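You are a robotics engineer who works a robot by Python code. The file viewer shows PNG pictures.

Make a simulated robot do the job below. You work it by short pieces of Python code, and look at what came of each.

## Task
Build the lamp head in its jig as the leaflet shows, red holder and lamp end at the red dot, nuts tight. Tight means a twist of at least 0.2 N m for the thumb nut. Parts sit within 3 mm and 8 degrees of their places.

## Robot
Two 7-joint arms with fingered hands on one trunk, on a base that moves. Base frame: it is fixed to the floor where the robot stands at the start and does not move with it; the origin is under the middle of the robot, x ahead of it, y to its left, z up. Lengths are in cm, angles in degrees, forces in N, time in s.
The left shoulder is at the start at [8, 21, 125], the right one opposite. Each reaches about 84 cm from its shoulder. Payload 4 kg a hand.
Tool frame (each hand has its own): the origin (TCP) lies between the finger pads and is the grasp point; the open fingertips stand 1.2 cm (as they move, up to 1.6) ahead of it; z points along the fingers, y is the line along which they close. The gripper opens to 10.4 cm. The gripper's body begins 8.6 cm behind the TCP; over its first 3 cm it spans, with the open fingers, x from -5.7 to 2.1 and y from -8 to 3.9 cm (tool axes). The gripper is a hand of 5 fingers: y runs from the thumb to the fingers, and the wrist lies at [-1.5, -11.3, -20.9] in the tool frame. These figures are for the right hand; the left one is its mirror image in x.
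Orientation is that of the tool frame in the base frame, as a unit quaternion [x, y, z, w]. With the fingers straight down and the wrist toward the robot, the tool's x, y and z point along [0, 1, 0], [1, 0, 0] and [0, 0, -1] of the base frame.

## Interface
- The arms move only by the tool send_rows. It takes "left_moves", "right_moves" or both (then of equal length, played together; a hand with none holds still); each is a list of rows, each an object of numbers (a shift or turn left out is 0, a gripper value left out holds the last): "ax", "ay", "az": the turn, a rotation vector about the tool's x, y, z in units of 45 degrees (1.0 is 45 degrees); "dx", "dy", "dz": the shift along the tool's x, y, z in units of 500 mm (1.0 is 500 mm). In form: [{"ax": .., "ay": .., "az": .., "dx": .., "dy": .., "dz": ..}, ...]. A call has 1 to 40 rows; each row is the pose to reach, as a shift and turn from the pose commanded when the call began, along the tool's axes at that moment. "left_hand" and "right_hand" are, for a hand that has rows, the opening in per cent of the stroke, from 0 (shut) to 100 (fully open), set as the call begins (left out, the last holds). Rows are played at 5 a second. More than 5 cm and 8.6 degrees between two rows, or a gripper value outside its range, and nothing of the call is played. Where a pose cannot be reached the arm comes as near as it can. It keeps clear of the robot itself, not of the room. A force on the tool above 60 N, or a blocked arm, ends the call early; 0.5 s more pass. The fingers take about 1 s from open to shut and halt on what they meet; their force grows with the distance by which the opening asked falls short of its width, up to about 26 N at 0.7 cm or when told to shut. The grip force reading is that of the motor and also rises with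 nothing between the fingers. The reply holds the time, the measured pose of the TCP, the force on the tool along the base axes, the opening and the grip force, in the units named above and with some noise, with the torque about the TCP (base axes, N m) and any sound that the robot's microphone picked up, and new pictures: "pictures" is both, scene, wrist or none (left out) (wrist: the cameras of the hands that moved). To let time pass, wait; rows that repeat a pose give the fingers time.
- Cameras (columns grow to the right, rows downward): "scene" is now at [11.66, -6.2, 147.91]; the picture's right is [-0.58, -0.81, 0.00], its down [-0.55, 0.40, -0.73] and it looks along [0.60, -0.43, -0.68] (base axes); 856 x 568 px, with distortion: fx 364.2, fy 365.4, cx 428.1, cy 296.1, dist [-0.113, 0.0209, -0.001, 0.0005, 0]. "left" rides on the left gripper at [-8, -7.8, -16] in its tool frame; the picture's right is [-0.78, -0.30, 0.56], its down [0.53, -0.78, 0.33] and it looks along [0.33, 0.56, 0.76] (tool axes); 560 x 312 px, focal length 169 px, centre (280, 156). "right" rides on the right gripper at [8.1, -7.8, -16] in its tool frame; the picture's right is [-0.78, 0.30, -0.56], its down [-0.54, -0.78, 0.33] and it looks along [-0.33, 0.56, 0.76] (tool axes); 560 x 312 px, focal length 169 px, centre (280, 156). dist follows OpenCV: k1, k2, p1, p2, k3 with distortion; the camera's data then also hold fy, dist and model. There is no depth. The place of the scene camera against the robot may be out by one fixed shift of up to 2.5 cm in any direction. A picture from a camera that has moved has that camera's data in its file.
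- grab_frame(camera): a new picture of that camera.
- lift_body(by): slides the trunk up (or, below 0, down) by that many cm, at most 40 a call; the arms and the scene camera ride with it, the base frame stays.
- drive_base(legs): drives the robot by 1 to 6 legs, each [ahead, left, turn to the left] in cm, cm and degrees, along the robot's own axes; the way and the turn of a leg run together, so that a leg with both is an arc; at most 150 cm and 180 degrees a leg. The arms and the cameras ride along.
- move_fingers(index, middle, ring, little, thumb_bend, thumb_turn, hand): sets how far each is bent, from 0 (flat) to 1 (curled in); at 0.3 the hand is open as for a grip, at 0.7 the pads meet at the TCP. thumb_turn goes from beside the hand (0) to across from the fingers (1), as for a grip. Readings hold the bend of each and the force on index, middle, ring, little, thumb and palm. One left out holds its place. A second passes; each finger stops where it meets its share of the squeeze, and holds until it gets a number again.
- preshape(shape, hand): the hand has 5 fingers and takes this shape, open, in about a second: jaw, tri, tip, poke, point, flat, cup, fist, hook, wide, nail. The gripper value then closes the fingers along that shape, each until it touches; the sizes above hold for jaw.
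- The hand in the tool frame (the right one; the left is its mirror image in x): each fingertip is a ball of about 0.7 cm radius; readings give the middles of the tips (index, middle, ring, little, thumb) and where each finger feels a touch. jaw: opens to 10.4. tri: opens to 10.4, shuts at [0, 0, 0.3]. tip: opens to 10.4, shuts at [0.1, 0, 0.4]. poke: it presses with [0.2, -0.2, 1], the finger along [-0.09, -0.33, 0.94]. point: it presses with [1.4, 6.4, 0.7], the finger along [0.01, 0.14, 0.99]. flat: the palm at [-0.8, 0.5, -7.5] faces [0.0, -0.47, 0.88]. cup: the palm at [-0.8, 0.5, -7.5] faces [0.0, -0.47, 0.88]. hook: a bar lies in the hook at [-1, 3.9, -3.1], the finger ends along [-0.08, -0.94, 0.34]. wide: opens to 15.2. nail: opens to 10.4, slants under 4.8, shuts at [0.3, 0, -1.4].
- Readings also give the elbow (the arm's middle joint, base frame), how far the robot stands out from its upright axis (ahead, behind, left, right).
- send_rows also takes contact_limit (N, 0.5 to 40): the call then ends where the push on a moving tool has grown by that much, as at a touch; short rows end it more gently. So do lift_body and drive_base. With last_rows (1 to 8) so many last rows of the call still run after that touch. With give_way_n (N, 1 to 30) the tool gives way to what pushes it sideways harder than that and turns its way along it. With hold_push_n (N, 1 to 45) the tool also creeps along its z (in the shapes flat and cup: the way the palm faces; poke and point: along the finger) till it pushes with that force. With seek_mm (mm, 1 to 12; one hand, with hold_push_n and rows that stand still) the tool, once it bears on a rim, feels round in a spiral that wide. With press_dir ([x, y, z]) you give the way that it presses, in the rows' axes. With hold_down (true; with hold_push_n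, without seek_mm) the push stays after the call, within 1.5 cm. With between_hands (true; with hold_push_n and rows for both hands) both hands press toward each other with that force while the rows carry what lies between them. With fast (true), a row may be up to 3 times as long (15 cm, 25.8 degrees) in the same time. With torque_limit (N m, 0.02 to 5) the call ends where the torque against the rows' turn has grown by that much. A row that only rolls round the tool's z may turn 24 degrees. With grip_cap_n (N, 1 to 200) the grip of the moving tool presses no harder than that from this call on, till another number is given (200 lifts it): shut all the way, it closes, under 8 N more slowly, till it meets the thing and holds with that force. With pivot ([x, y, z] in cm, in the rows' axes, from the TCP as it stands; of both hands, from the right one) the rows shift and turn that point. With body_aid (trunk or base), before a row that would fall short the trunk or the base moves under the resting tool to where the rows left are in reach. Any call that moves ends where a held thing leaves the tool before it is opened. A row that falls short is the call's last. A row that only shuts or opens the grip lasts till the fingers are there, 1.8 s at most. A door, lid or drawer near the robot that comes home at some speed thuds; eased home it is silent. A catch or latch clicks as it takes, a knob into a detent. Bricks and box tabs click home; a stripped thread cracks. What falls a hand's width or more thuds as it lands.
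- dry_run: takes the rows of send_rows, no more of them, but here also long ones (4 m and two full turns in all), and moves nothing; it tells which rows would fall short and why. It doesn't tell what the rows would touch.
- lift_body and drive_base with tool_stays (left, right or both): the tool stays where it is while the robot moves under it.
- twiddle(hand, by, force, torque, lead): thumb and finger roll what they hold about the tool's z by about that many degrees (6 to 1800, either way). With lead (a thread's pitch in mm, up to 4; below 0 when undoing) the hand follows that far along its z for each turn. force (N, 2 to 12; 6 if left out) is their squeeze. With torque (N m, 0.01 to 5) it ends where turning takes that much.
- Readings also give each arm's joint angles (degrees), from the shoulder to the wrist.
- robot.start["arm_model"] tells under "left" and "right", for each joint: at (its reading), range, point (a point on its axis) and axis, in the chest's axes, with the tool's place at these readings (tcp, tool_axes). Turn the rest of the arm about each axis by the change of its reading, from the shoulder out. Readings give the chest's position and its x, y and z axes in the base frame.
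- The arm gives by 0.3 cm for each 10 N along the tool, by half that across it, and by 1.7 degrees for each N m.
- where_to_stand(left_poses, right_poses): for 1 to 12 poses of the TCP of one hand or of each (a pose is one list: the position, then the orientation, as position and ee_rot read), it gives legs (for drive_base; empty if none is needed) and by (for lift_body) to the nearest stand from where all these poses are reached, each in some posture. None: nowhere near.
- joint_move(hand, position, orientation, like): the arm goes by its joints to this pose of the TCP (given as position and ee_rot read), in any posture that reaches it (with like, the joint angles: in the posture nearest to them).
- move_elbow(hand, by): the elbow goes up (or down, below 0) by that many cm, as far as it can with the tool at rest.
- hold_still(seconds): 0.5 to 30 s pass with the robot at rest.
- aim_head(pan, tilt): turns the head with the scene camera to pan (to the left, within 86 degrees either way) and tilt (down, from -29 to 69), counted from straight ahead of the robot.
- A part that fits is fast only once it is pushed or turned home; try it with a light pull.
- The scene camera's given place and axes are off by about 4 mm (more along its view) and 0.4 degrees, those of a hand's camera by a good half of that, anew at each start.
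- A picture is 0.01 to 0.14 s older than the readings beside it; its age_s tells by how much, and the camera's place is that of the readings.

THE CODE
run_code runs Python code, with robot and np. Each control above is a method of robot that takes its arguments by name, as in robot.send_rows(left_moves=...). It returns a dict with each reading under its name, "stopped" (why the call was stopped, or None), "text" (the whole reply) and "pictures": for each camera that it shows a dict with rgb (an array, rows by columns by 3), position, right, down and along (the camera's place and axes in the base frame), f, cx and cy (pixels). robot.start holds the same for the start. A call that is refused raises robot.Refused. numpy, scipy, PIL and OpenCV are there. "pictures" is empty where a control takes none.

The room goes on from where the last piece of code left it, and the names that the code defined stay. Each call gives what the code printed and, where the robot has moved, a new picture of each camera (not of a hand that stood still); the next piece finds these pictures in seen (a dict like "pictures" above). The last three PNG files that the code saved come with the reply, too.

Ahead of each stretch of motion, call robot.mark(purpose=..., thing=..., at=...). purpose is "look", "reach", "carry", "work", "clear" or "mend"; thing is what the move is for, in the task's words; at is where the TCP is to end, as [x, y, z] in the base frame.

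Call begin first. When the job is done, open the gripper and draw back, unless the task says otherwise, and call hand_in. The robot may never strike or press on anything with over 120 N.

Request:
begin()

```text
The code runs in /workdir/runs/start0.
t: 0.0
left_position: [49.19, -5.29, 121.08]
left_ee_rot: [0.707, 0.707, 0.0, -0.002]
left_ft_force: [0.0, -0.4, 0.0]
left_ft_torque: [-0.03, -0.02, 0.01]
left_grip_width: 10.38
left_grip_force: 0.1
left_shape: jaw
left_bend: [0.3, 0.3, 0.3, 0.3, 0.3, 0.97]
left_finger forces: [0.1, 0.0, 0.0, 0.0, 0.0, 0.0]
left_fingertips: [[-0.59, 5.82, 0.29], [1.07, 5.86, 0.38], [2.81, 6.03, -0.03], [4.36, 5.7, -1.85], [-0.04, -5.88, 0.21]]
left_joint angles: [0.6, 98.0, -62.8, 83.6, 56.0, -109.8, 69.9]
left_elbow: [37.95, 23.0, 128.05]
right_position: [34.22, -48.99, 120.72]
right_ee_rot: [0.707, 0.707, 0.0, -0.001]
right_ft_force: [0.5, -0.1, 0.5]
right_ft_torque: [0.01, -0.02, 0.05]
right_grip_width: 10.37
right_grip_force: 0.0
right_shape: jaw
right_bend: [0.3, 0.3, 0.3, 0.3, 0.3, 0.97]
right_finger forces: [0.0, 0.0, 0.1, 0.0, 0.0, 0.1]
right_fingertips: [[0.58, 5.71, 0.29], [-1.15, 5.9, 0.4], [-2.77, 5.9, -0.04], [-4.29, 5.7, -1.94], [-0.01, -5.92, 0.22]]
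right_joint angles: [86.0, 74.0, -27.1, 96.9, 76.5, -115.3, -6.2]
right_elbow: [9.15, -49.0, 114.74]
trunk travel left (down, up): [-62.5, 21.5]
robot x, y, heading: [-0.2, -0.06, 0.2]
stands out: [56.7, 27.0, 29.4, 55.6]
chest position: [0.24, -0.15, 125.12]
chest axes: [[1.0, 0.0, -0.0023], [0.0, 1.0, 0.0016], [0.0023, -0.0016, 1.0]]
head pan, tilt: [-35.6, 42.7]
at 0 s; pictures: scene, right, left
```

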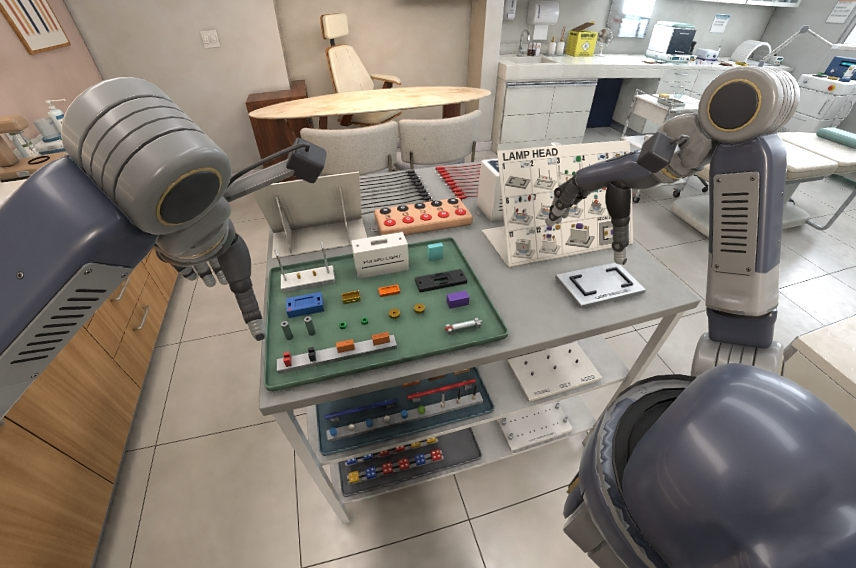

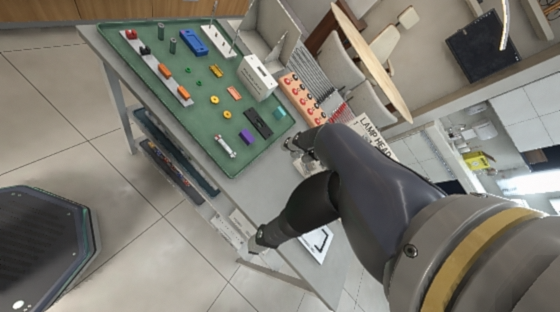

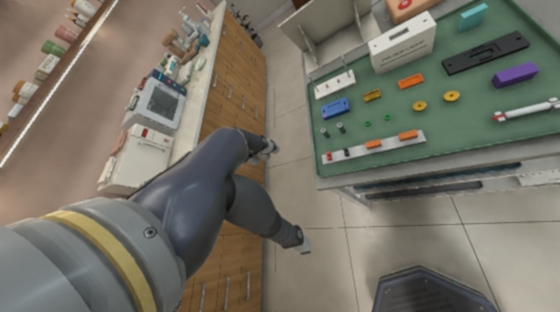

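```python
from PIL import Image
import cv2, json
print(robot.start.keys())
print(robot.start['text'] if 'text' in robot.start else '')
p=robot.start['pictures']
for k,v in p.items():
    print(k,{a:(b if a!='rgb' else b.shape) for a,b in v.items()})
print(json.dumps(robot.start['arm_model'],default=str))
def crop(pic,box,scale,name):
    im=Image.fromarray(pic['rgb'] if isinstance(pic,dict) else pic)
    im=im.crop(box); im=im.resize((int(im.width*scale),int(im.height*scale)),Image.LANCZOS); im.save(name)
crop(p['scene'],(480,130,680,320),5,'a.png')
crop(p['scene'],(250,220,530,400),4,'b.png')
```

```text
dict_keys(['stopped', 'text', 't', 'left_position', 'left_ee_rot', 'left_ft_force', 'left_ft_torque', 'left_grip_width', 'left_grip_force', 'left_shape', 'left_bend', 'left_finger forces', 'left_fingertips', 'left_joint angles', 'left_elbow', 'right_position', 'right_ee_rot', 'right_ft_force', 'right_ft_torque', 'right_grip_width', 'right_grip_force', 'right_shape', 'right_bend', 'right_finger forces', 'right_fingertips', 'right_joint angles', 'right_elbow', 'trunk travel left (down, up)', 'robot x, y, heading', 'stands out', 'chest position', 'chest axes', 'head pan, tilt', 'pictures', 'arm_model'])
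t: 0.0
left_position: [49.19, -5.29, 121.08]
left_ee_rot: [0.707, 0.707, 0.0, -0.002]
left_ft_force: [0.0, -0.4, 0.0]
left_ft_torque: [-0.03, -0.02, 0.01]
left_grip_width: 10.38
left_grip_force: 0.1
left_shape: jaw
left_bend: [0.3, 0.3, 0.3, 0.3, 0.3, 0.97]
left_finger forces: [0.1, 0.0, 0.0, 0.0, 0.0, 0.0]
left_fingertips: [[-0.59, 5.82, 0.29], [1.07, 5.86, 0.38], [2.81, 6.03, -0.03], [4.36, 5.7, -1.85], [-0.04, -5.88, 0.21]]
left_joint angles: [0.6, 98.0, -62.8, 83.6, 56.0, -109.8, 69.9]
left_elbow: [37.95, 23.0, 128.05]
right_position: [34.22, -48.99, 120.72]
right_ee_rot: [0.707, 0.707, 0.0, -0.001]
right_ft_force: [0.5, -0.1, 0.5]
right_ft_torque: [0.01, -0.02, 0.05]
right_grip_width: 10.37
right_grip_force: 0.0
right_shape: jaw
right_bend: [0.3, 0.3, 0.3, 0.3, 0.3, 0.97]
right_finger forces: [0.0, 0.0, 0.1, 0.0, 0.0, 0.1]
right_fingertips: [[0.58, 5.71, 0.29], [-1.15, 5.9, 0.4], [-2.77, 5.9, -0.04], [-4.29, 5.7, -1.94], [-0.01, -5.92, 0.22]]
right_joint angles: [86.0, 74.0, -27.1, 96.9, 76.5, -115.3, -6.2]
right_elbow: [9.15, -49.0, 114.74]
trunk travel left (down, up): [-62.5, 21.5]
robot x, y, heading: [-0.2, -0.06, 0.2]
stands out: [56.7, 27.0, 29.4, 55.6]
chest position: [0.24, -0.15, 125.12]
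chest axes: [[1.0, 0.0, -0.0023], [0.0, 1.0, 0.0016], [0.0023, -0.0016, 1.0]]
head pan, tilt: [-35.6, 42.7]
scene {'position': array([ 11.66,  -6.2 , 147.91]), 'right': array([-0.5821, -0.8131,  0.    ]), 'down': array([-0.5528,  0.3957, -0.7334]), 'along': array([ 0.5963, -0.4269, -0.6798]), 'f': 364.2, 'cx': 428.1, 'cy': 296.1, 'fy': 365.4, 'dist': array([-0.113 ,  0.0209, -0.001 ,  0.0005,  0.    ]), 'model': 'radial', 'age_s': 0.053, 'rgb': (568, 856, 3)}
right {'position': array([ 26.58, -40.91, 136.76]), 'right': array([ 0.2976, -0.7769,  0.5547]), 'down': array([-0.7781, -0.5341, -0.3307]), 'along': array([ 0.5532, -0.3333, -0.7635]), 'f': 169.3, 'cx': 280.0, 'cy': 156.0, 'age_s': 0.027, 'rgb': (312, 560, 3)}
left {'position': array([ 41.37, -13.35, 137.03]), 'right': array([-0.2958, -0.776 , -0.5571]), 'down': array([-0.7789,  0.5335, -0.3296]), 'along': array([ 0.553 ,  0.3364, -0.7623]), 'f': 169.3, 'cx': 280.0, 'cy': 156.0, 'age_s': 0.027, 'rgb': (312, 560, 3)}
{"left": {"at": [0.61, 98.04, -62.76, 83.64, 56.05, -109.82, 69.91], "range": [[-107.0, 107.0], [-66.0, 124.0], [-147.0, 147.0], [2.0, 147.0], [-164.0, 164.0], [-115.0, 115.0], [-172.0, 172.0]], "point": [[7.7, 21.21, 6.99], [7.72, 21.2, -0.01], [16.63, 21.3, 1.27], [37.52, 23.3, 3.35], [36.06, 14.61, 7.65], [37.17, -3.39, 17.19], [41.4, -3.39, 11.61]], "axis": [[-0.0023, 0.0016, 1.0], [0.0106, -0.9999, 0.0016], [-0.9898, -0.0108, -0.1421], [0.1312, -0.4578, -0.8793], [-0.0543, 0.8823, -0.4675], [-0.7478, -0.3462, -0.5665], [-0.6041, 0.0007, 0.7969]], "slides": [false, false, false, false, false, false, false], "tcp": [48.58, -4.91, -3.7], "tool_axes": [[-0.0018, 1.0, -0.0023], [1.0, 0.0018, 0.0028], [0.0028, -0.0023, -1.0]]}, "right": {"at": [86.01, 73.96, -27.06, 96.94, 76.5, -115.32, -6.16], "range":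 [[-107.0, 107.0], [-66.0, 124.0], [-147.0, 147.0], [2.0, 147.0], [-164.0, 164.0], [-115.0, 115.0], [-172.0, 172.0]], "point": [[7.7, -20.79, 7.06], [7.72, -20.8, 0.06], [8.32, -29.43, -2.41], [8.8, -49.15, -9.89], [12.95, -48.11, -1.07], [22.28, -50.05, 16.97], [26.51, -50.06, 11.39]], "axis": [[0.0023, -0.0016, -1.0], [-0.9976, -0.0695, -0.0021], [0.0674, -0.9592, -0.2746], [-0.8806, -0.1866, 0.4356], [0.4575, -0.095, 0.8841], [-0.0854, -0.9944, -0.0627], [0.6045, -0.0017, -0.7966]], "slides": [false, false, false, false, false, false, false], "tcp": [33.7, -48.59, -3.92], "tool_axes": [[-0.0001, 1.0, -0.0022], [1.0, 0.0001, 0.0034], [0.0034, -0.0022, -1.0]]}}
at 0 s; pictures: a.png, b.png
```

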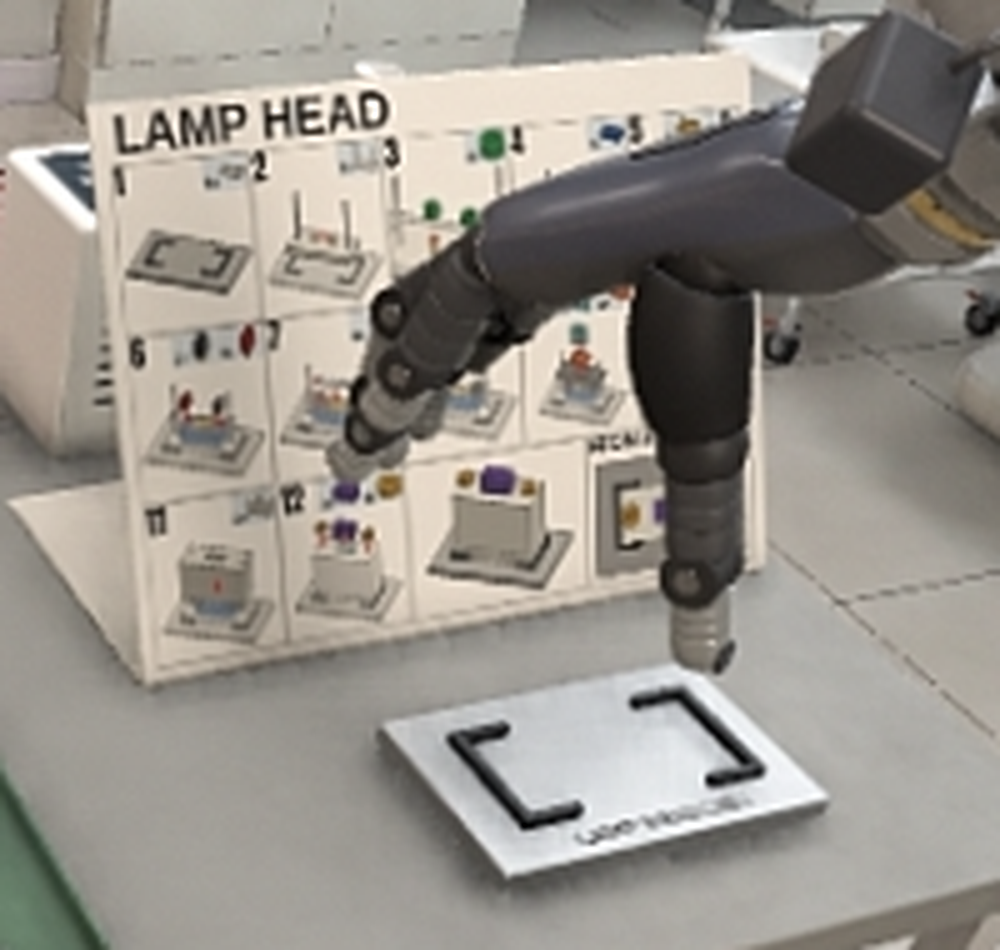

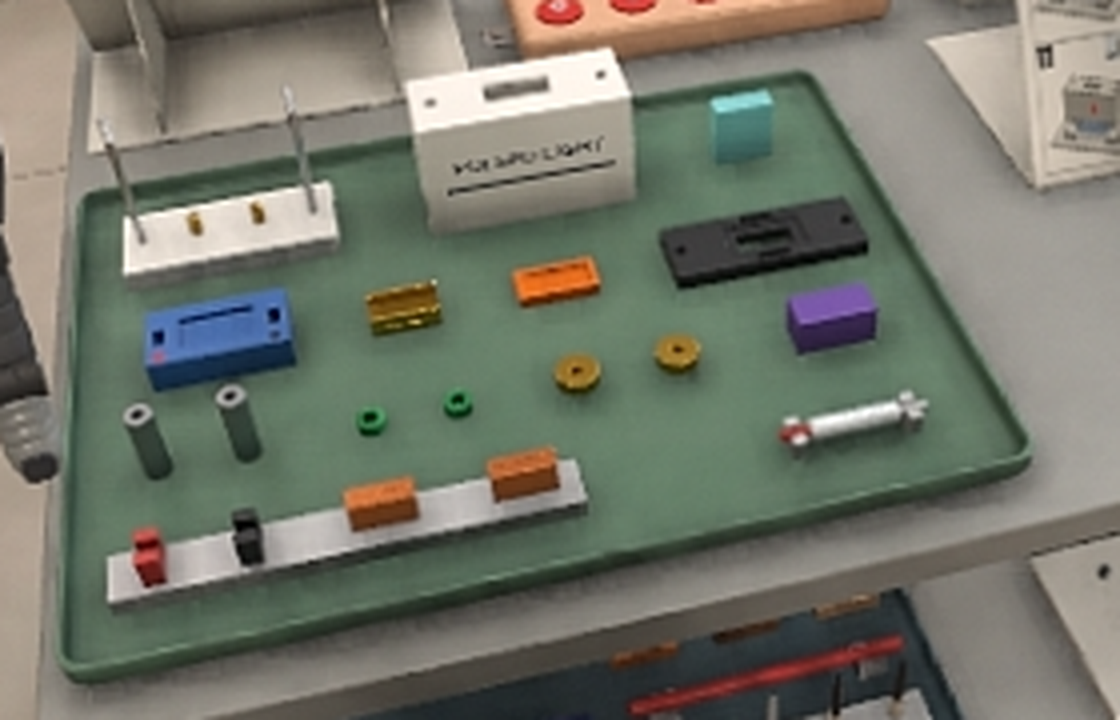

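```python
from scipy.spatial.transform import Rotation as Rot
def Kd(pic):
    K=np.array([[pic['f'],0,pic['cx']],[0,pic.get('fy',pic['f']),pic['cy']],[0,0,1.]])
    d=np.array(pic.get('dist',np.zeros(5)),float)
    return K,d
def Rc(pic):
    R=np.array([pic['right'],pic['down'],pic['along']],float).T
    u,s,vt=np.linalg.svd(R); return u@vt
def ray(pic,uv):
    K,d=Kd(pic)
    n=cv2.undistortPointsIter(np.array([[uv]],float),K,d,None,None,(3,50,1e-9))[0,0]
    v=Rc(pic)@np.array([n[0],n[1],1.]); return np.array(pic['position'],float),v/np.linalg.norm(v)
def onz(pic,uv,z):
    o,v=ray(pic,uv); return o+v*(z-o[2])/v[2]
def proj(pic,P):
    K,d=Kd(pic); P=np.atleast_2d(np.array(P,float))
    c=(P-pic['position'])@Rc(pic)
    return cv2.projectPoints(c,np.zeros(3),np.zeros(3),K,d)[0].reshape(-1,2)
def tri(*obs):
    A=np.zeros((3,3));b=np.zeros(3);L=[]
    for pic,uv in obs:
        o,v=ray(pic,uv);M=np.eye(3)-np.outer(v,v);A+=M;b+=M@o;L.append((M,o))
    P=np.linalg.solve(A,b); return P,[round(float(np.linalg.norm(M@(P-o))),2) for M,o in L]
np.set_printoptions(precision=2,suppress=True)
S0,R0,L0=p['scene'],p['right'],p['left']
crop(L0,(300,0,560,200),5,'a.png')
crop(R0,(70,0,350,270),4,'b.png')
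print(tri((S0,(394.3,313)),(L0,(420,106)),(R0,(214.5,100))))
print(tri((S0,(419.5,308)),(L0,(451,96)),(R0,(227,115))))
```

```text
(array([ 63.96, -33.27,  89.24]), [0.87, 0.38, 0.54])
(array([ 62.19, -38.96,  88.92]), [0.87, 0.4, 0.52])
at 0 s; pictures: a.png, b.png
```

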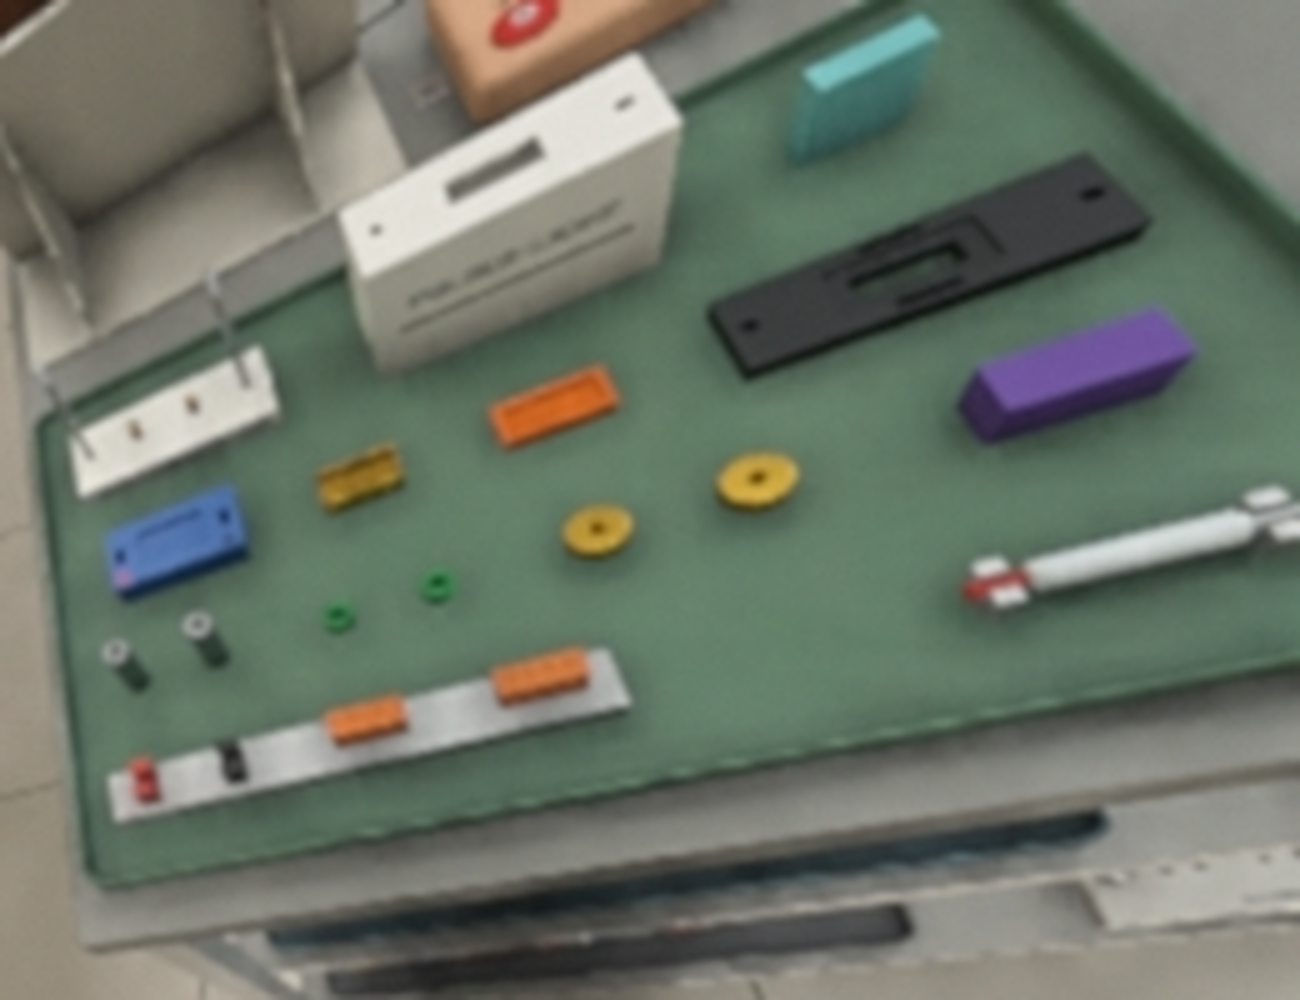

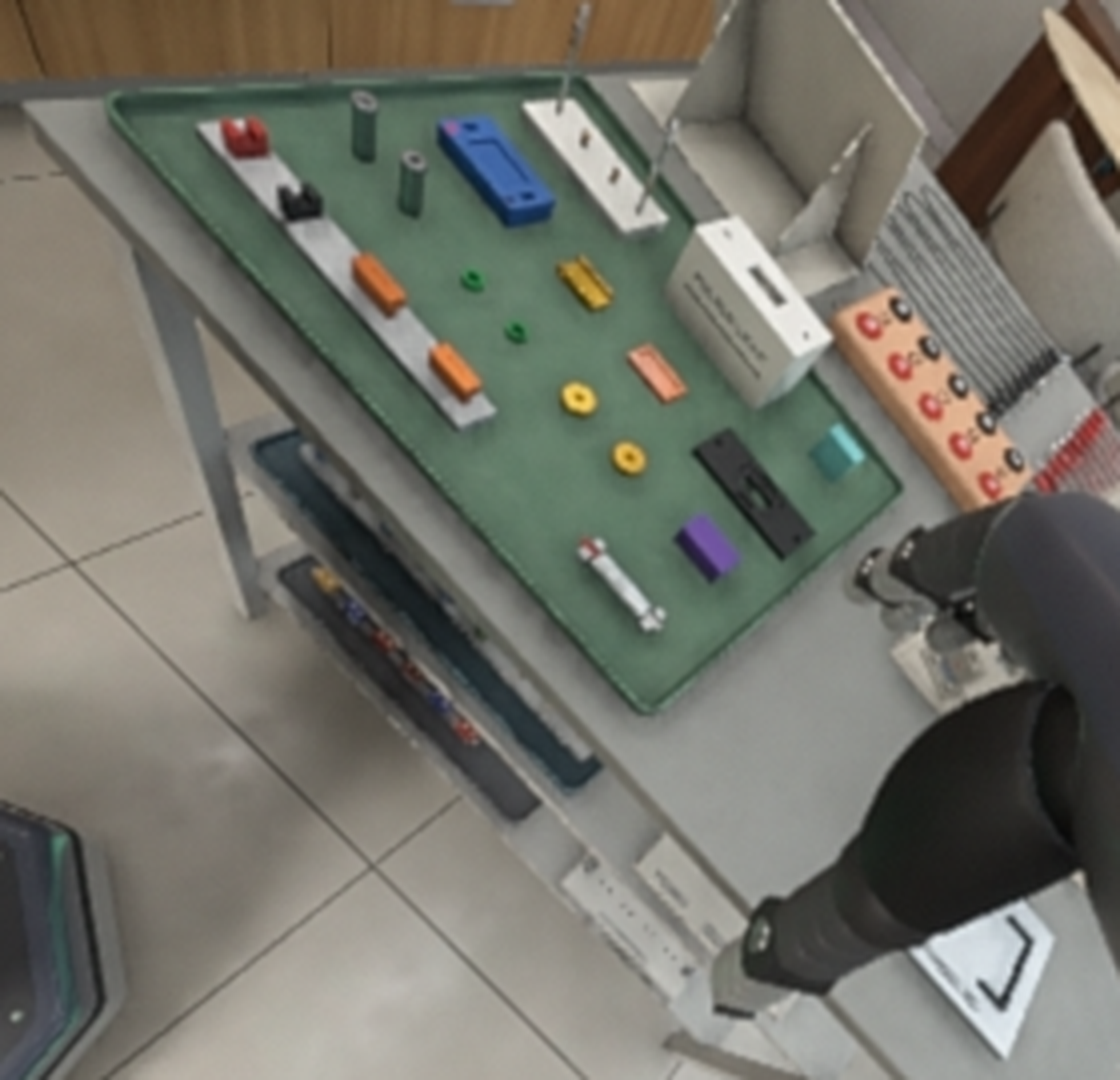

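```python
def Sb(x,y): return (250+x/4-.5,220+y/4-.5)
def La(x,y): return (300+x/5-.5,y/5-.5)
def Rb(x,y): return (70+x/4-.5,y/4-.5)
pts={'nut1':((577,370),(598,528),(578,397)),'nut2':((678,350),(758,478),(629,456)),
'g1':((371,417),(337,615),(472,278)),'g2':((458,401),(437,584),(516,329)),
'sp1':((138,413),(116,652),(364,101)),'sp2':((232,395),(197,625),(412,160)),
'hole1':((431,102),(376,230),(727,234)),'hole2':((601,75),(625,103),(806,336)),
'rod1':((102,123),(45,373),(583,5)),'rod2':((287,90),(211,278),(675,122)),
'reddot':((157,357),(124,578),(451,128))}
for k,(s,l,r) in pts.items():
    P,e=tri((L0,La(*l)),(R0,Rb(*r)))
    print(k,P,e, 'scene res',proj(S0,P)[0]-Sb(*s), tri((L0,La(*l)),(R0,Rb(*r)),(S0,Sb(*s))))
for n,uv in {'tableFL':(261,410),'tableFR':(700,303),'trayFL':(267,388),'trayFR':(508,335),'trayBR':(452,238),'trayBL':(270,268),'jigFL':(581,305),'jigFR':(646,290),'jigBL':(556,275),'jigBR':(616,263),'leafL':(510,267),'leafR':(633,245)}.items():
    print(n,onz(S0,uv,88))
```

```text
nut1 [ 64.3  -32.78  89.93] [0.06, 0.06] scene res [-5.59 -3.  ] (array([ 63.93, -33.06,  89.75]), [0.46, 0.51, 0.94])
nut2 [ 62.32 -38.39  89.94] [0.11, 0.11] scene res [-5.38 -3.14] (array([ 62.02, -38.69,  89.65]), [0.39, 0.57, 0.93])
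g1 [ 68.42 -21.52  89.24] [0.05, 0.05] scene res [-6.76 -2.42] (array([ 67.79, -21.89,  89.41]), [0.62, 0.43, 1.01])
g2 [ 66.65 -26.19  89.42] [0.07, 0.07] scene res [-6.32 -3.09] (array([ 66.17, -26.5 ,  89.36]), [0.54, 0.52, 1.02])
sp1 [ 72.31 -10.39  93.18] [0.12, 0.12] scene res [-7.23 -3.13] (array([ 71.53, -10.87,  93.42]), [0.63, 0.48, 1.02])
sp2 [ 70.64 -15.    93.15] [0.09, 0.09] scene res [-7.44 -2.94] (array([ 69.88, -15.45,  93.39]), [0.66, 0.46, 1.05])
hole1 [ 83.65 -34.4   96.7 ] [0.14, 0.14] scene res [-5.55 -3.02] (array([ 82.86, -34.61,  96.81]), [0.57, 0.51, 0.99])
hole2 [ 79.93 -44.75  96.68] [0.14, 0.14] scene res [-4.77 -3.18] (array([ 79.43, -44.94,  96.58]), [0.47, 0.54, 0.94])
rod1 [ 88.57 -16.28 100.16] [0.41, 0.41] scene res [-4.26 -3.82] (array([ 87.9 , -16.5 , 100.14]), [0.39, 0.74, 0.82])
rod2 [ 86.05 -26.39  99.66] [0.33, 0.33] scene res [-5.71 -3.61] (array([ 85.13, -26.65,  99.79]), [0.56, 0.68, 0.99])
reddot [ 78.52 -13.15  90.84] [0.11, 0.11] scene res [-6.27 -3.26] (array([ 77.73, -13.55,  91.02]), [0.59, 0.49, 1.0])
tableFL [57.02 -0.42 88.  ]
tableFR [ 22.13 -98.07  88.  ]
trayFL [61.12 -2.97 88.  ]
trayFR [ 43.93 -50.75  88.  ]
trayBR [ 80.43 -64.05  88.  ]
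trayBL [ 98.14 -15.52  88.  ]
jigFL [ 40.26 -71.86  88.  ]
jigFR [ 33.48 -90.61  88.  ]
jigBL [ 51.29 -75.76  88.  ]
jigBR [ 44.79 -94.01  88.  ]
leafL [ 60.75 -68.18  88.  ]
leafR [  46.79 -106.4    88.  ]
at 0 s; pictures: none, as the robot has not moved
```

```python
for z in (0,45,60,75,90):
    print(z,[onz(S0,uv,z) for uv in [(790,340),(856,305),(856,400),(785,360)]])
TH=np.radians(-19.7)
U=np.array([np.cos(TH),np.sin(TH),0]);V=np.array([-np.sin(TH),np.cos(TH),0]);Z=np.array([0,0,1.])
RT=np.array([U,V,Z]).T
def W(u,v,z): return RT@np.array([u,v,z],float)
def T(P): return np.array(P)@RT
for k,(s,l,r) in pts.items():
    print(k,T(tri((L0,La(*l)),(R0,Rb(*r)))[0]))
AM=robot.start['arm_model']
def fk(hand,q):
    m=AM[hand];R=np.eye(3);t=np.zeros(3);pts_=[]
    for i in range(7):
        a=np.array(m['axis'][i]);c=np.array(m['point'][i])
        pts_.append(R@c+t)
        Ri=Rot.from_rotvec(a/np.linalg.norm(a)*np.radians(q[i]-m['at'][i])).as_matrix()
        t=R@(c-Ri@c)+t;R=R@Ri
    return R@np.array(m['tcp'])+t,R@np.array(m['tool_axes']).T,pts_
from scipy.optimize import least_squares
RD=np.array([[0,1,0],[1,0,0],[0,0,-1.]]).T
def ik(hand,P,R,q0=None,n=6):
    rg=np.array(AM[hand]['range']);best=None;rs=np.random.RandomState(0)
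    def f(q):
        p_,R_,_=fk(hand,q)
        m=(q-rg.mean(1))/((rg[:,1]-rg[:,0])/2)
        return np.r_[p_-P,Rot.from_matrix(R_@R.T).as_rotvec()*30,0.15*m**3]
    for i in range(n):
        x0=np.clip(AM[hand]['at'] if q0 is None else q0,rg[:,0]+1,rg[:,1]-1) if i==0 else rs.uniform(rg[:,0]*.7+rg[:,1]*.3,rg[:,1]*.7+rg[:,0]*.3)
        r=least_squares(f,x0,bounds=(rg[:,0],rg[:,1]),max_nfev=60)
        if best is None or r.cost<best.cost-1e-4:best=r
    return best.x,np.linalg.norm(best.fun[:6])
for hand in ('left','right'):
  for nm,P in {'jig':(68,-64,91),'jighi':(68,-64,112),'base':(89,8,90),'red':(62,13,90),'cyan':(90,-27,91),'lamp':(63,-24,90),'cover':(90,-10,95)}.items():
    q,e=ik(hand,np.array(P)-np.array([23,-40,122]),RD,n=1)
    print(hand,nm,q.round(0),round(e,2),fk(hand,q)[2][3]+np.array([23,-40,122]))
```

```text
0 [array([ -12.47, -248.76,    0.  ]), array([ -32.9 , -326.43,    0.  ]), array([ -49.71, -231.25,    0.  ]), array([ -15.51, -228.83,    0.  ])]
45 [array([  -5.13, -174.97,   45.  ]), array([ -19.35, -229.  ,   45.  ]), array([ -31.04, -162.78,   45.  ]), array([  -7.24, -161.1 ,   45.  ])]
60 [array([  -2.68, -150.37,   60.  ]), array([ -14.83, -196.53,   60.  ]), array([ -24.82, -139.96,   60.  ]), array([  -4.49, -138.52,   60.  ])]
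75 [array([  -0.23, -125.77,   75.  ]), array([ -10.31, -164.05,   75.  ]), array([ -18.59, -117.14,   75.  ]), array([  -1.73, -115.94,   75.  ])]
90 [array([   2.21, -101.17,   90.  ]), array([  -5.79, -131.58,   90.  ]), array([-12.37, -94.31,  90.  ]), array([  1.02, -93.36,  90.  ])]
nut1 [71.58 -9.19 89.93]
nut2 [ 71.62 -15.14  89.94]
g1 [71.67  2.81 89.24]
g2 [71.58 -2.19 89.42]
sp1 [71.58 14.59 93.18]
sp2 [71.56  9.69 93.15]
hole1 [90.35 -4.19 96.7 ]
hole2 [ 90.34 -15.18  96.68]
rod1 [ 88.87  14.53 100.16]
rod2 [89.91  4.16 99.66]
reddot [78.35 14.09 90.84]
left jig [-33.  72. -80.  53.  33. -85.  87.] 0.0 [ 55.81 -32.46 112.62]
left jighi [-33.  99. -82.  53.  55. -98.  80.] 0.0 [ 56.75 -33.11 126.62]
left base [ 42.  64. -36.  36.  47. -60. -25.] 0.0 [ 49.55  -0.56 107.29]
left red [ 68.  31. -12.  88.  36. -94. -46.] 0.0 [35.53 -6.15 95.15]
left cyan [ 20.  61. -62.  62.  31. -66.  35.] 0.0 [ 54.46  -8.42 106.74]
left lamp [  61.   64. -109.  125.   23.  -78.   72.] 0.0 [ 42.28   6.03 109.59]
left cover [ 38.  64. -56.  62.  43. -67.  12.] 0.0 [ 50.62  -1.36 107.73]
right jig [ 57.  16. -53. 116.  13. -89.   3.] 0.0 [ 33.44 -67.78  92.94]
right jighi [ 67.  94. -66. 116.  76. -86.  48.] 0.0 [ 40.76 -89.11 123.24]
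right base [-53.  79. -40.   2.   3. -44.  71.] 19.34 [ 49.18 -38.26 114.65]
right red [-74.  79.  48.   2. -86. -59.  85.] 12.96 [ 37.14 -32.27 115.1 ]
right cyan [-30.  72. -30.  18.   3. -60.  46.] 0.0 [ 55.64 -47.84 111.34]
right lamp [-17.  76. -97.  82.  41. -90. 104.] 0.0 [ 59.22 -54.3  115.06]
right cover [-46.  83.  31.   2. -61. -52.  56.] 7.55 [ 50.57 -38.91 116.54]
at 0 s; pictures: none, as the robot has not moved
```

```python
crop(L0,(340,180,560,312),5,'a.png')
crop(R0,(0,150,200,312),5,'b.png')
for z in (10,20,30):
    print(z,[onz(L0,uv,z) for uv in [(380,275),(417,265),(470,277),(505,310)]],[onz(R0,uv,z) for uv in [(25,185),(88,207),(97,255),(45,310)]])
print(T(onz(S0,(347,521),0)))
```

```text
10 [array([25.12, 10.95, 10.  ]), array([24.63, -8.72, 10.  ]), array([ 15.1 , -25.34,  10.  ]), array([  2.7 , -28.12,  10.  ])] [array([24.41, 16.17, 10.  ]), array([24.99, -8.04, 10.  ]), array([  8.38, -25.09,  10.  ]), array([-12.65, -22.98,  10.  ])]
20 [array([26.4 ,  9.04, 20.  ]), array([25.94, -9.08, 20.  ]), array([ 17.17, -24.39,  20.  ]), array([  5.75, -26.96,  20.  ])] [array([24.58, 11.67, 20.  ]), array([ 25.12, -10.63,  20.  ]), array([  9.82, -26.34,  20.  ]), array([ -9.55, -24.4 ,  20.  ])]
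30 [array([27.68,  7.12, 30.  ]), array([27.26, -9.45, 30.  ]), array([ 19.23, -23.45,  30.  ]), array([  8.79, -25.8 ,  30.  ])] [array([24.75,  7.16, 30.  ]), array([ 25.24, -13.22,  30.  ]), array([ 11.25, -27.58,  30.  ]), array([ -6.46, -25.81,  30.  ])]
[57.28 16.74  0.  ]
at 0 s; pictures: a.png, b.png
```

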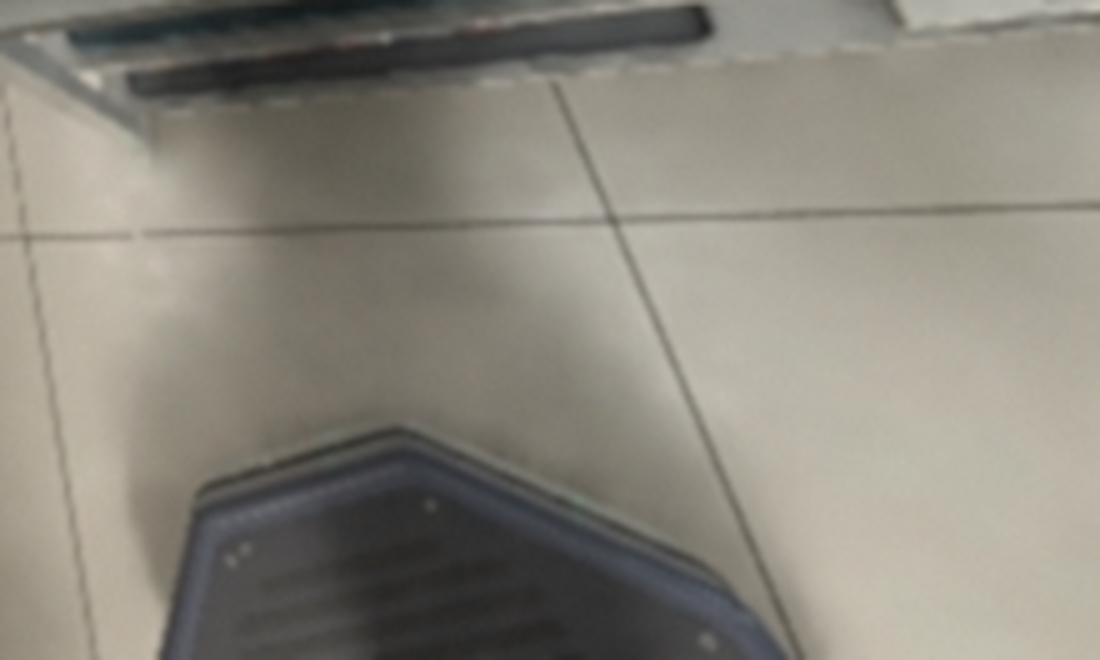

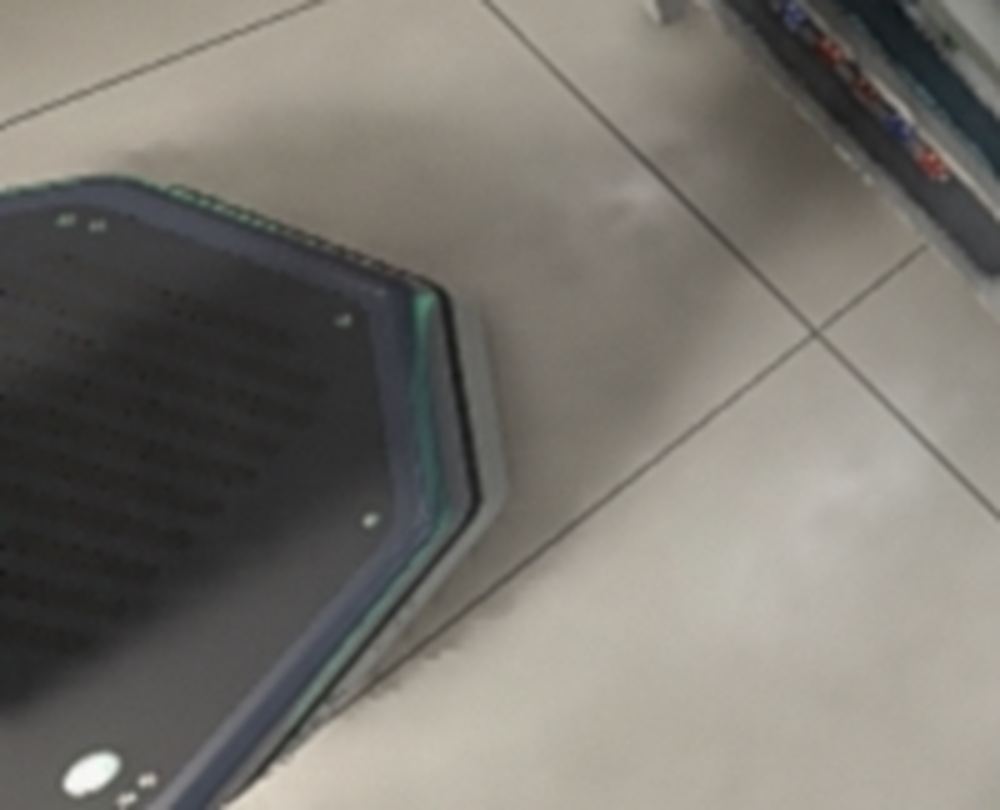

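```python
robot.mark(purpose='reach',thing='stand at the trolley between tray and jig',at=list(W(72,-45,121)))
r=robot.drive_base(legs=[[0,-10,-19.9],[21,-30,0]])
print(r['text'])
xy=r['robot x, y, heading'];print(T([xy[0],xy[1],0]))
```

```text
t: 4.0
left_position: [52.02, -67.05, 121.03]
left_ee_rot: [0.82, 0.572, 0.0, -0.002]
left_ft_force: [0.8, 0.2, -0.1]
left_ft_torque: [-0.03, 0.0, -0.03]
left_grip_width: 10.38
left_grip_force: 0.1
left_shape: jaw
left_bend: [0.3, 0.3, 0.3, 0.3, 0.3, 0.97]
left_finger forces: [0.0, 0.0, 0.0, 0.0, 0.1, 0.1]
left_fingertips: [[-0.59, 5.82, 0.29], [1.07, 5.86, 0.38], [2.81, 6.03, -0.03], [4.36, 5.7, -1.85], [-0.04, -5.88, 0.21]]
left_joint angles: [0.6, 98.1, -62.7, 83.6, 56.1, -109.9, 69.8]
left_elbow: [51.1, -36.41, 128.23]
right_position: [22.76, -102.93, 120.76]
right_ee_rot: [0.821, 0.571, 0.001, -0.002]
right_ft_force: [0.0, 0.1, -0.9]
right_ft_torque: [0.0, -0.03, -0.03]
right_grip_width: 10.35
right_grip_force: 0.1
right_shape: jaw
right_bend: [0.3, 0.3, 0.3, 0.3, 0.3, 0.97]
right_finger forces: [0.0, 0.0, 0.0, 0.0, 0.0, 0.1]
right_fingertips: [[0.58, 5.71, 0.29], [-1.15, 5.9, 0.4], [-2.77, 5.9, -0.04], [-4.29, 5.7, -1.94], [-0.01, -5.92, 0.22]]
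right_joint angles: [86.0, 74.0, -27.1, 96.9, 76.6, -115.4, -6.1]
right_elbow: [-0.98, -94.29, 115.07]
trunk travel left (down, up): [-62.5, 21.5]
robot x, y, heading: [7.88, -45.44, -20.5]
stands out: [56.8, 27.0, 29.3, 55.7]
chest position: [7.86, -45.41, 124.97]
chest axes: [[0.9378, -0.3472, -0.0024], [0.3472, 0.9378, 0.002], [0.0015, -0.0027, 1.0]]
head pan, tilt: [-35.6, 42.7]
[ 22.74 -40.12   0.  ]
at 4 s; pictures: scene, right, left
```

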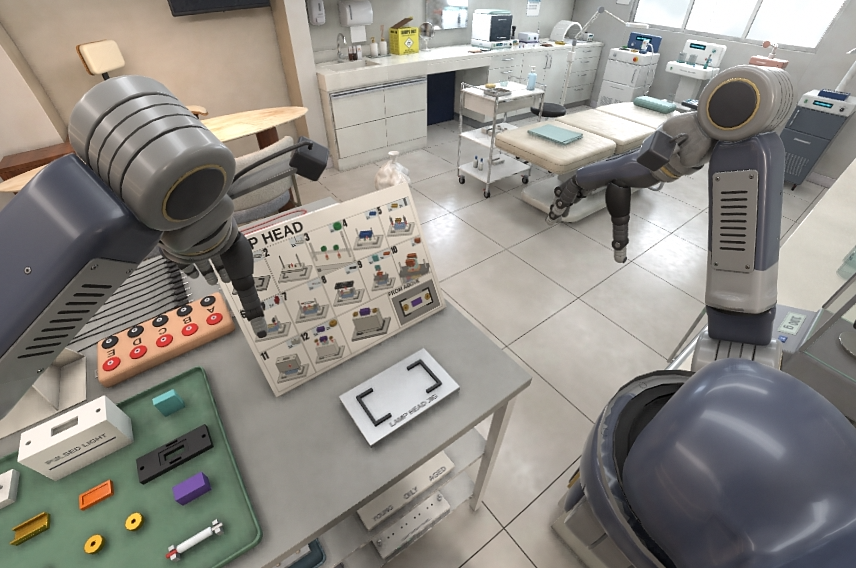

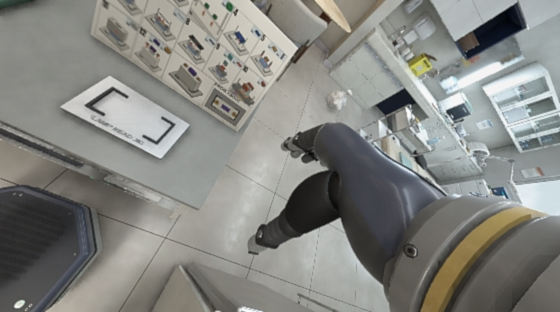

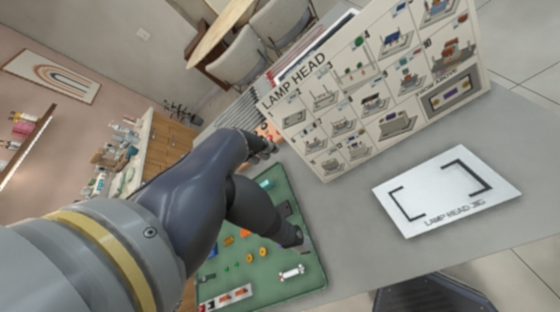

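```python
def grab(cam,n=6):
    acc=None
    for i in range(n):
        g=robot.grab_frame(camera=cam)
        pic=g['pictures'][cam]
        acc=pic['rgb'].astype(float) if acc is None else acc+pic['rgb']
        if i==0: ps={k:[] for k in ('position','right','down','along')}
        for k in ps: ps[k].append(pic[k])
    pic=dict(pic);pic['rgb']=(acc/n+.5).astype(np.uint8)
    for k in ps: pic[k]=np.mean(ps[k],0)
    pic['sd']=np.std(ps['position'],0)
    return pic
S1=grab('scene');L1=grab('left');R1=grab('right')
print(S1['sd'],L1['sd'])
crop(S1,(220,170,460,410),5,'a.png')
crop(L1,(250,0,510,200),5,'b.png')
```

```text
[0. 0. 0.] [0. 0. 0.]
at 4 s; pictures: a.png, b.png
```

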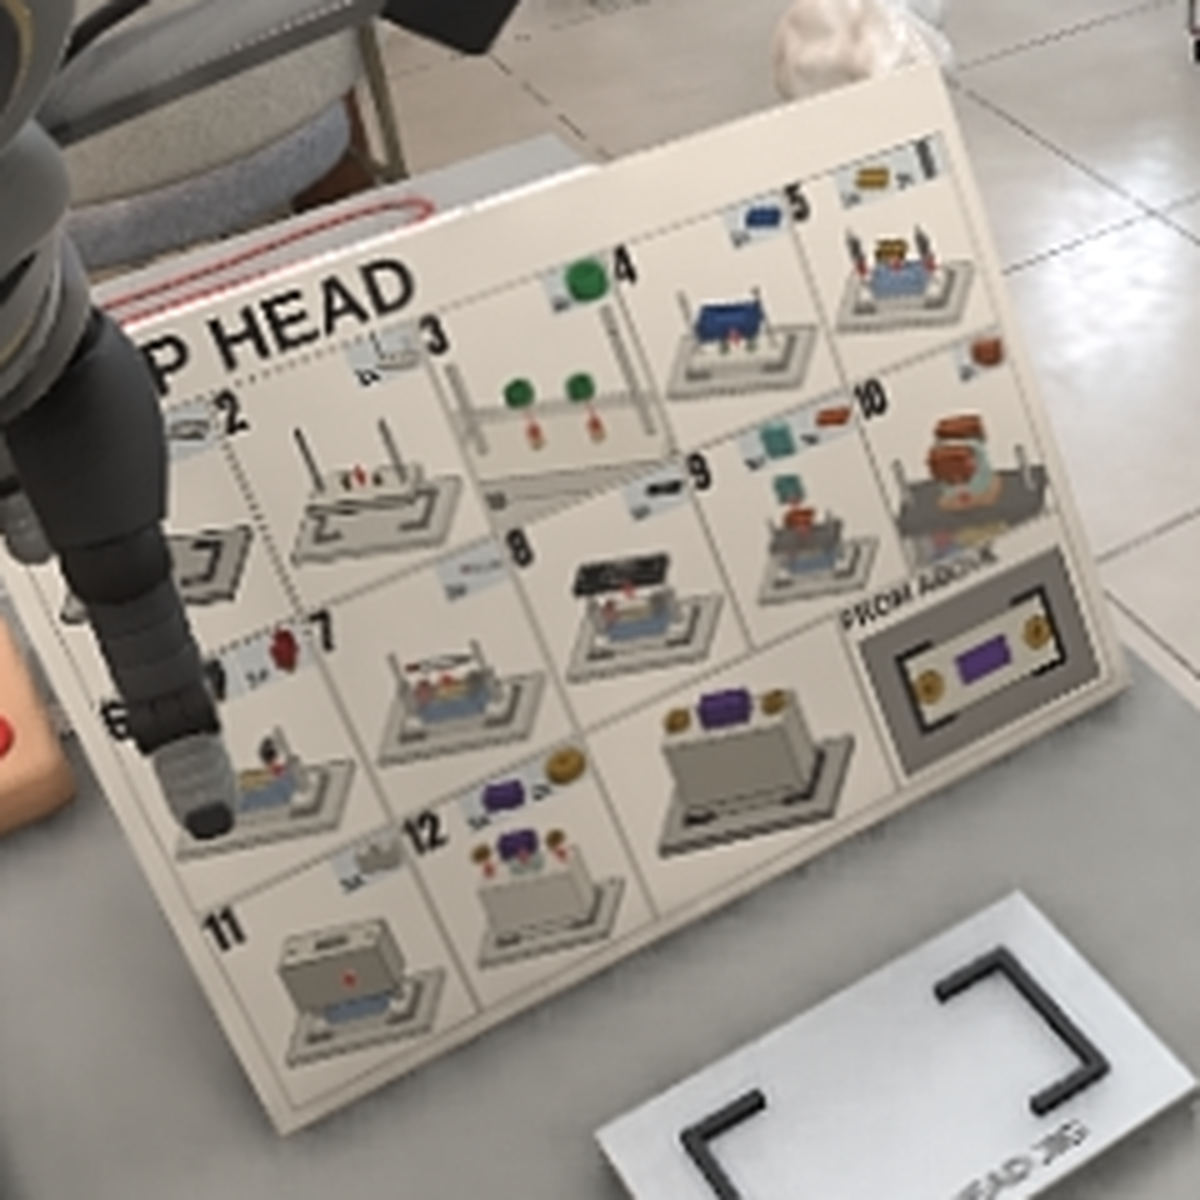

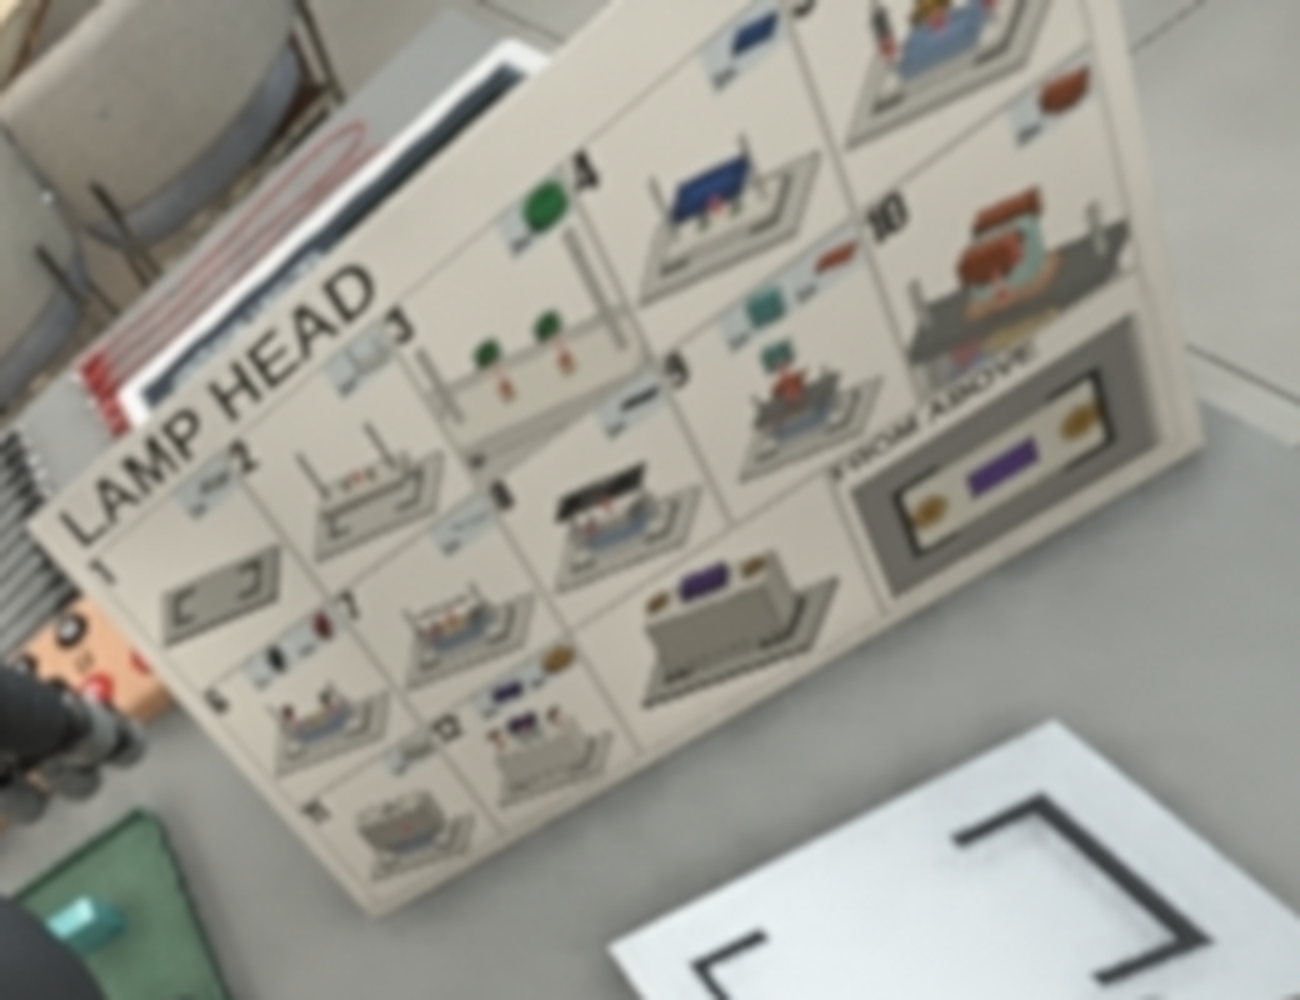

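```python
from PIL import ImageDraw
def zoom(pic,box,scale,name=None,marks=None,lines=None,grid=10,gain=1.0,gamma=1.0,sharp=0):
    a=pic['rgb'].astype(np.float32)
    if sharp: a=a+sharp*(a-cv2.GaussianBlur(a,(0,0),1.0))
    a=255*np.clip(a*gain/255,0,1)**gamma
    x0,y0,x1,y1=box
    M=np.array([[scale,0,-x0*scale],[0,scale,-y0*scale]],float)   # zoomed X = (px-x0)*scale
    a=cv2.warpAffine(a,M,(int((x1-x0)*scale),int((y1-y0)*scale)),flags=cv2.INTER_CUBIC)
    im=Image.fromarray(np.clip(a,0,255).astype(np.uint8));d=ImageDraw.Draw(im)
    f=lambda q:((q[0]-x0)*scale,(q[1]-y0)*scale)
    if grid:
        for x in range(int(np.ceil(x0/grid)*grid),int(x1),grid):
            d.line([((x-x0)*scale,0),((x-x0)*scale,8)],fill=(255,255,0));d.text(((x-x0)*scale+2,8),str(x),fill=(255,255,0))
        for y in range(int(np.ceil(y0/grid)*grid),int(y1),grid):
            d.line([(0,(y-y0)*scale),(8,(y-y0)*scale)],fill=(255,255,0));d.text((10,(y-y0)*scale-5),str(y),fill=(255,255,0))
    for L in (lines or []):
        col=(255,0,255)
        if isinstance(L,tuple): L,col=L
        d.line([f(q) for q in proj(pic,L)],fill=col,width=1)
    for m in (marks if marks is not None else []):
        X,Y=f(proj(pic,m)[0]);d.line([(X-6,Y),(X+6,Y)],fill=(255,0,0));d.line([(X,Y-6),(X,Y+6)],fill=(255,0,0))
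    if name: im.save(name)
    return im
zoom(S1,(335,340,465,450),8,'a.png');zoom(L1,(365,135,530,245),7,'b.png');zoom(R1,(55,70,195,165),8,'c.png')
```

```text
at 4 s; pictures: a.png, b.png, c.png
```

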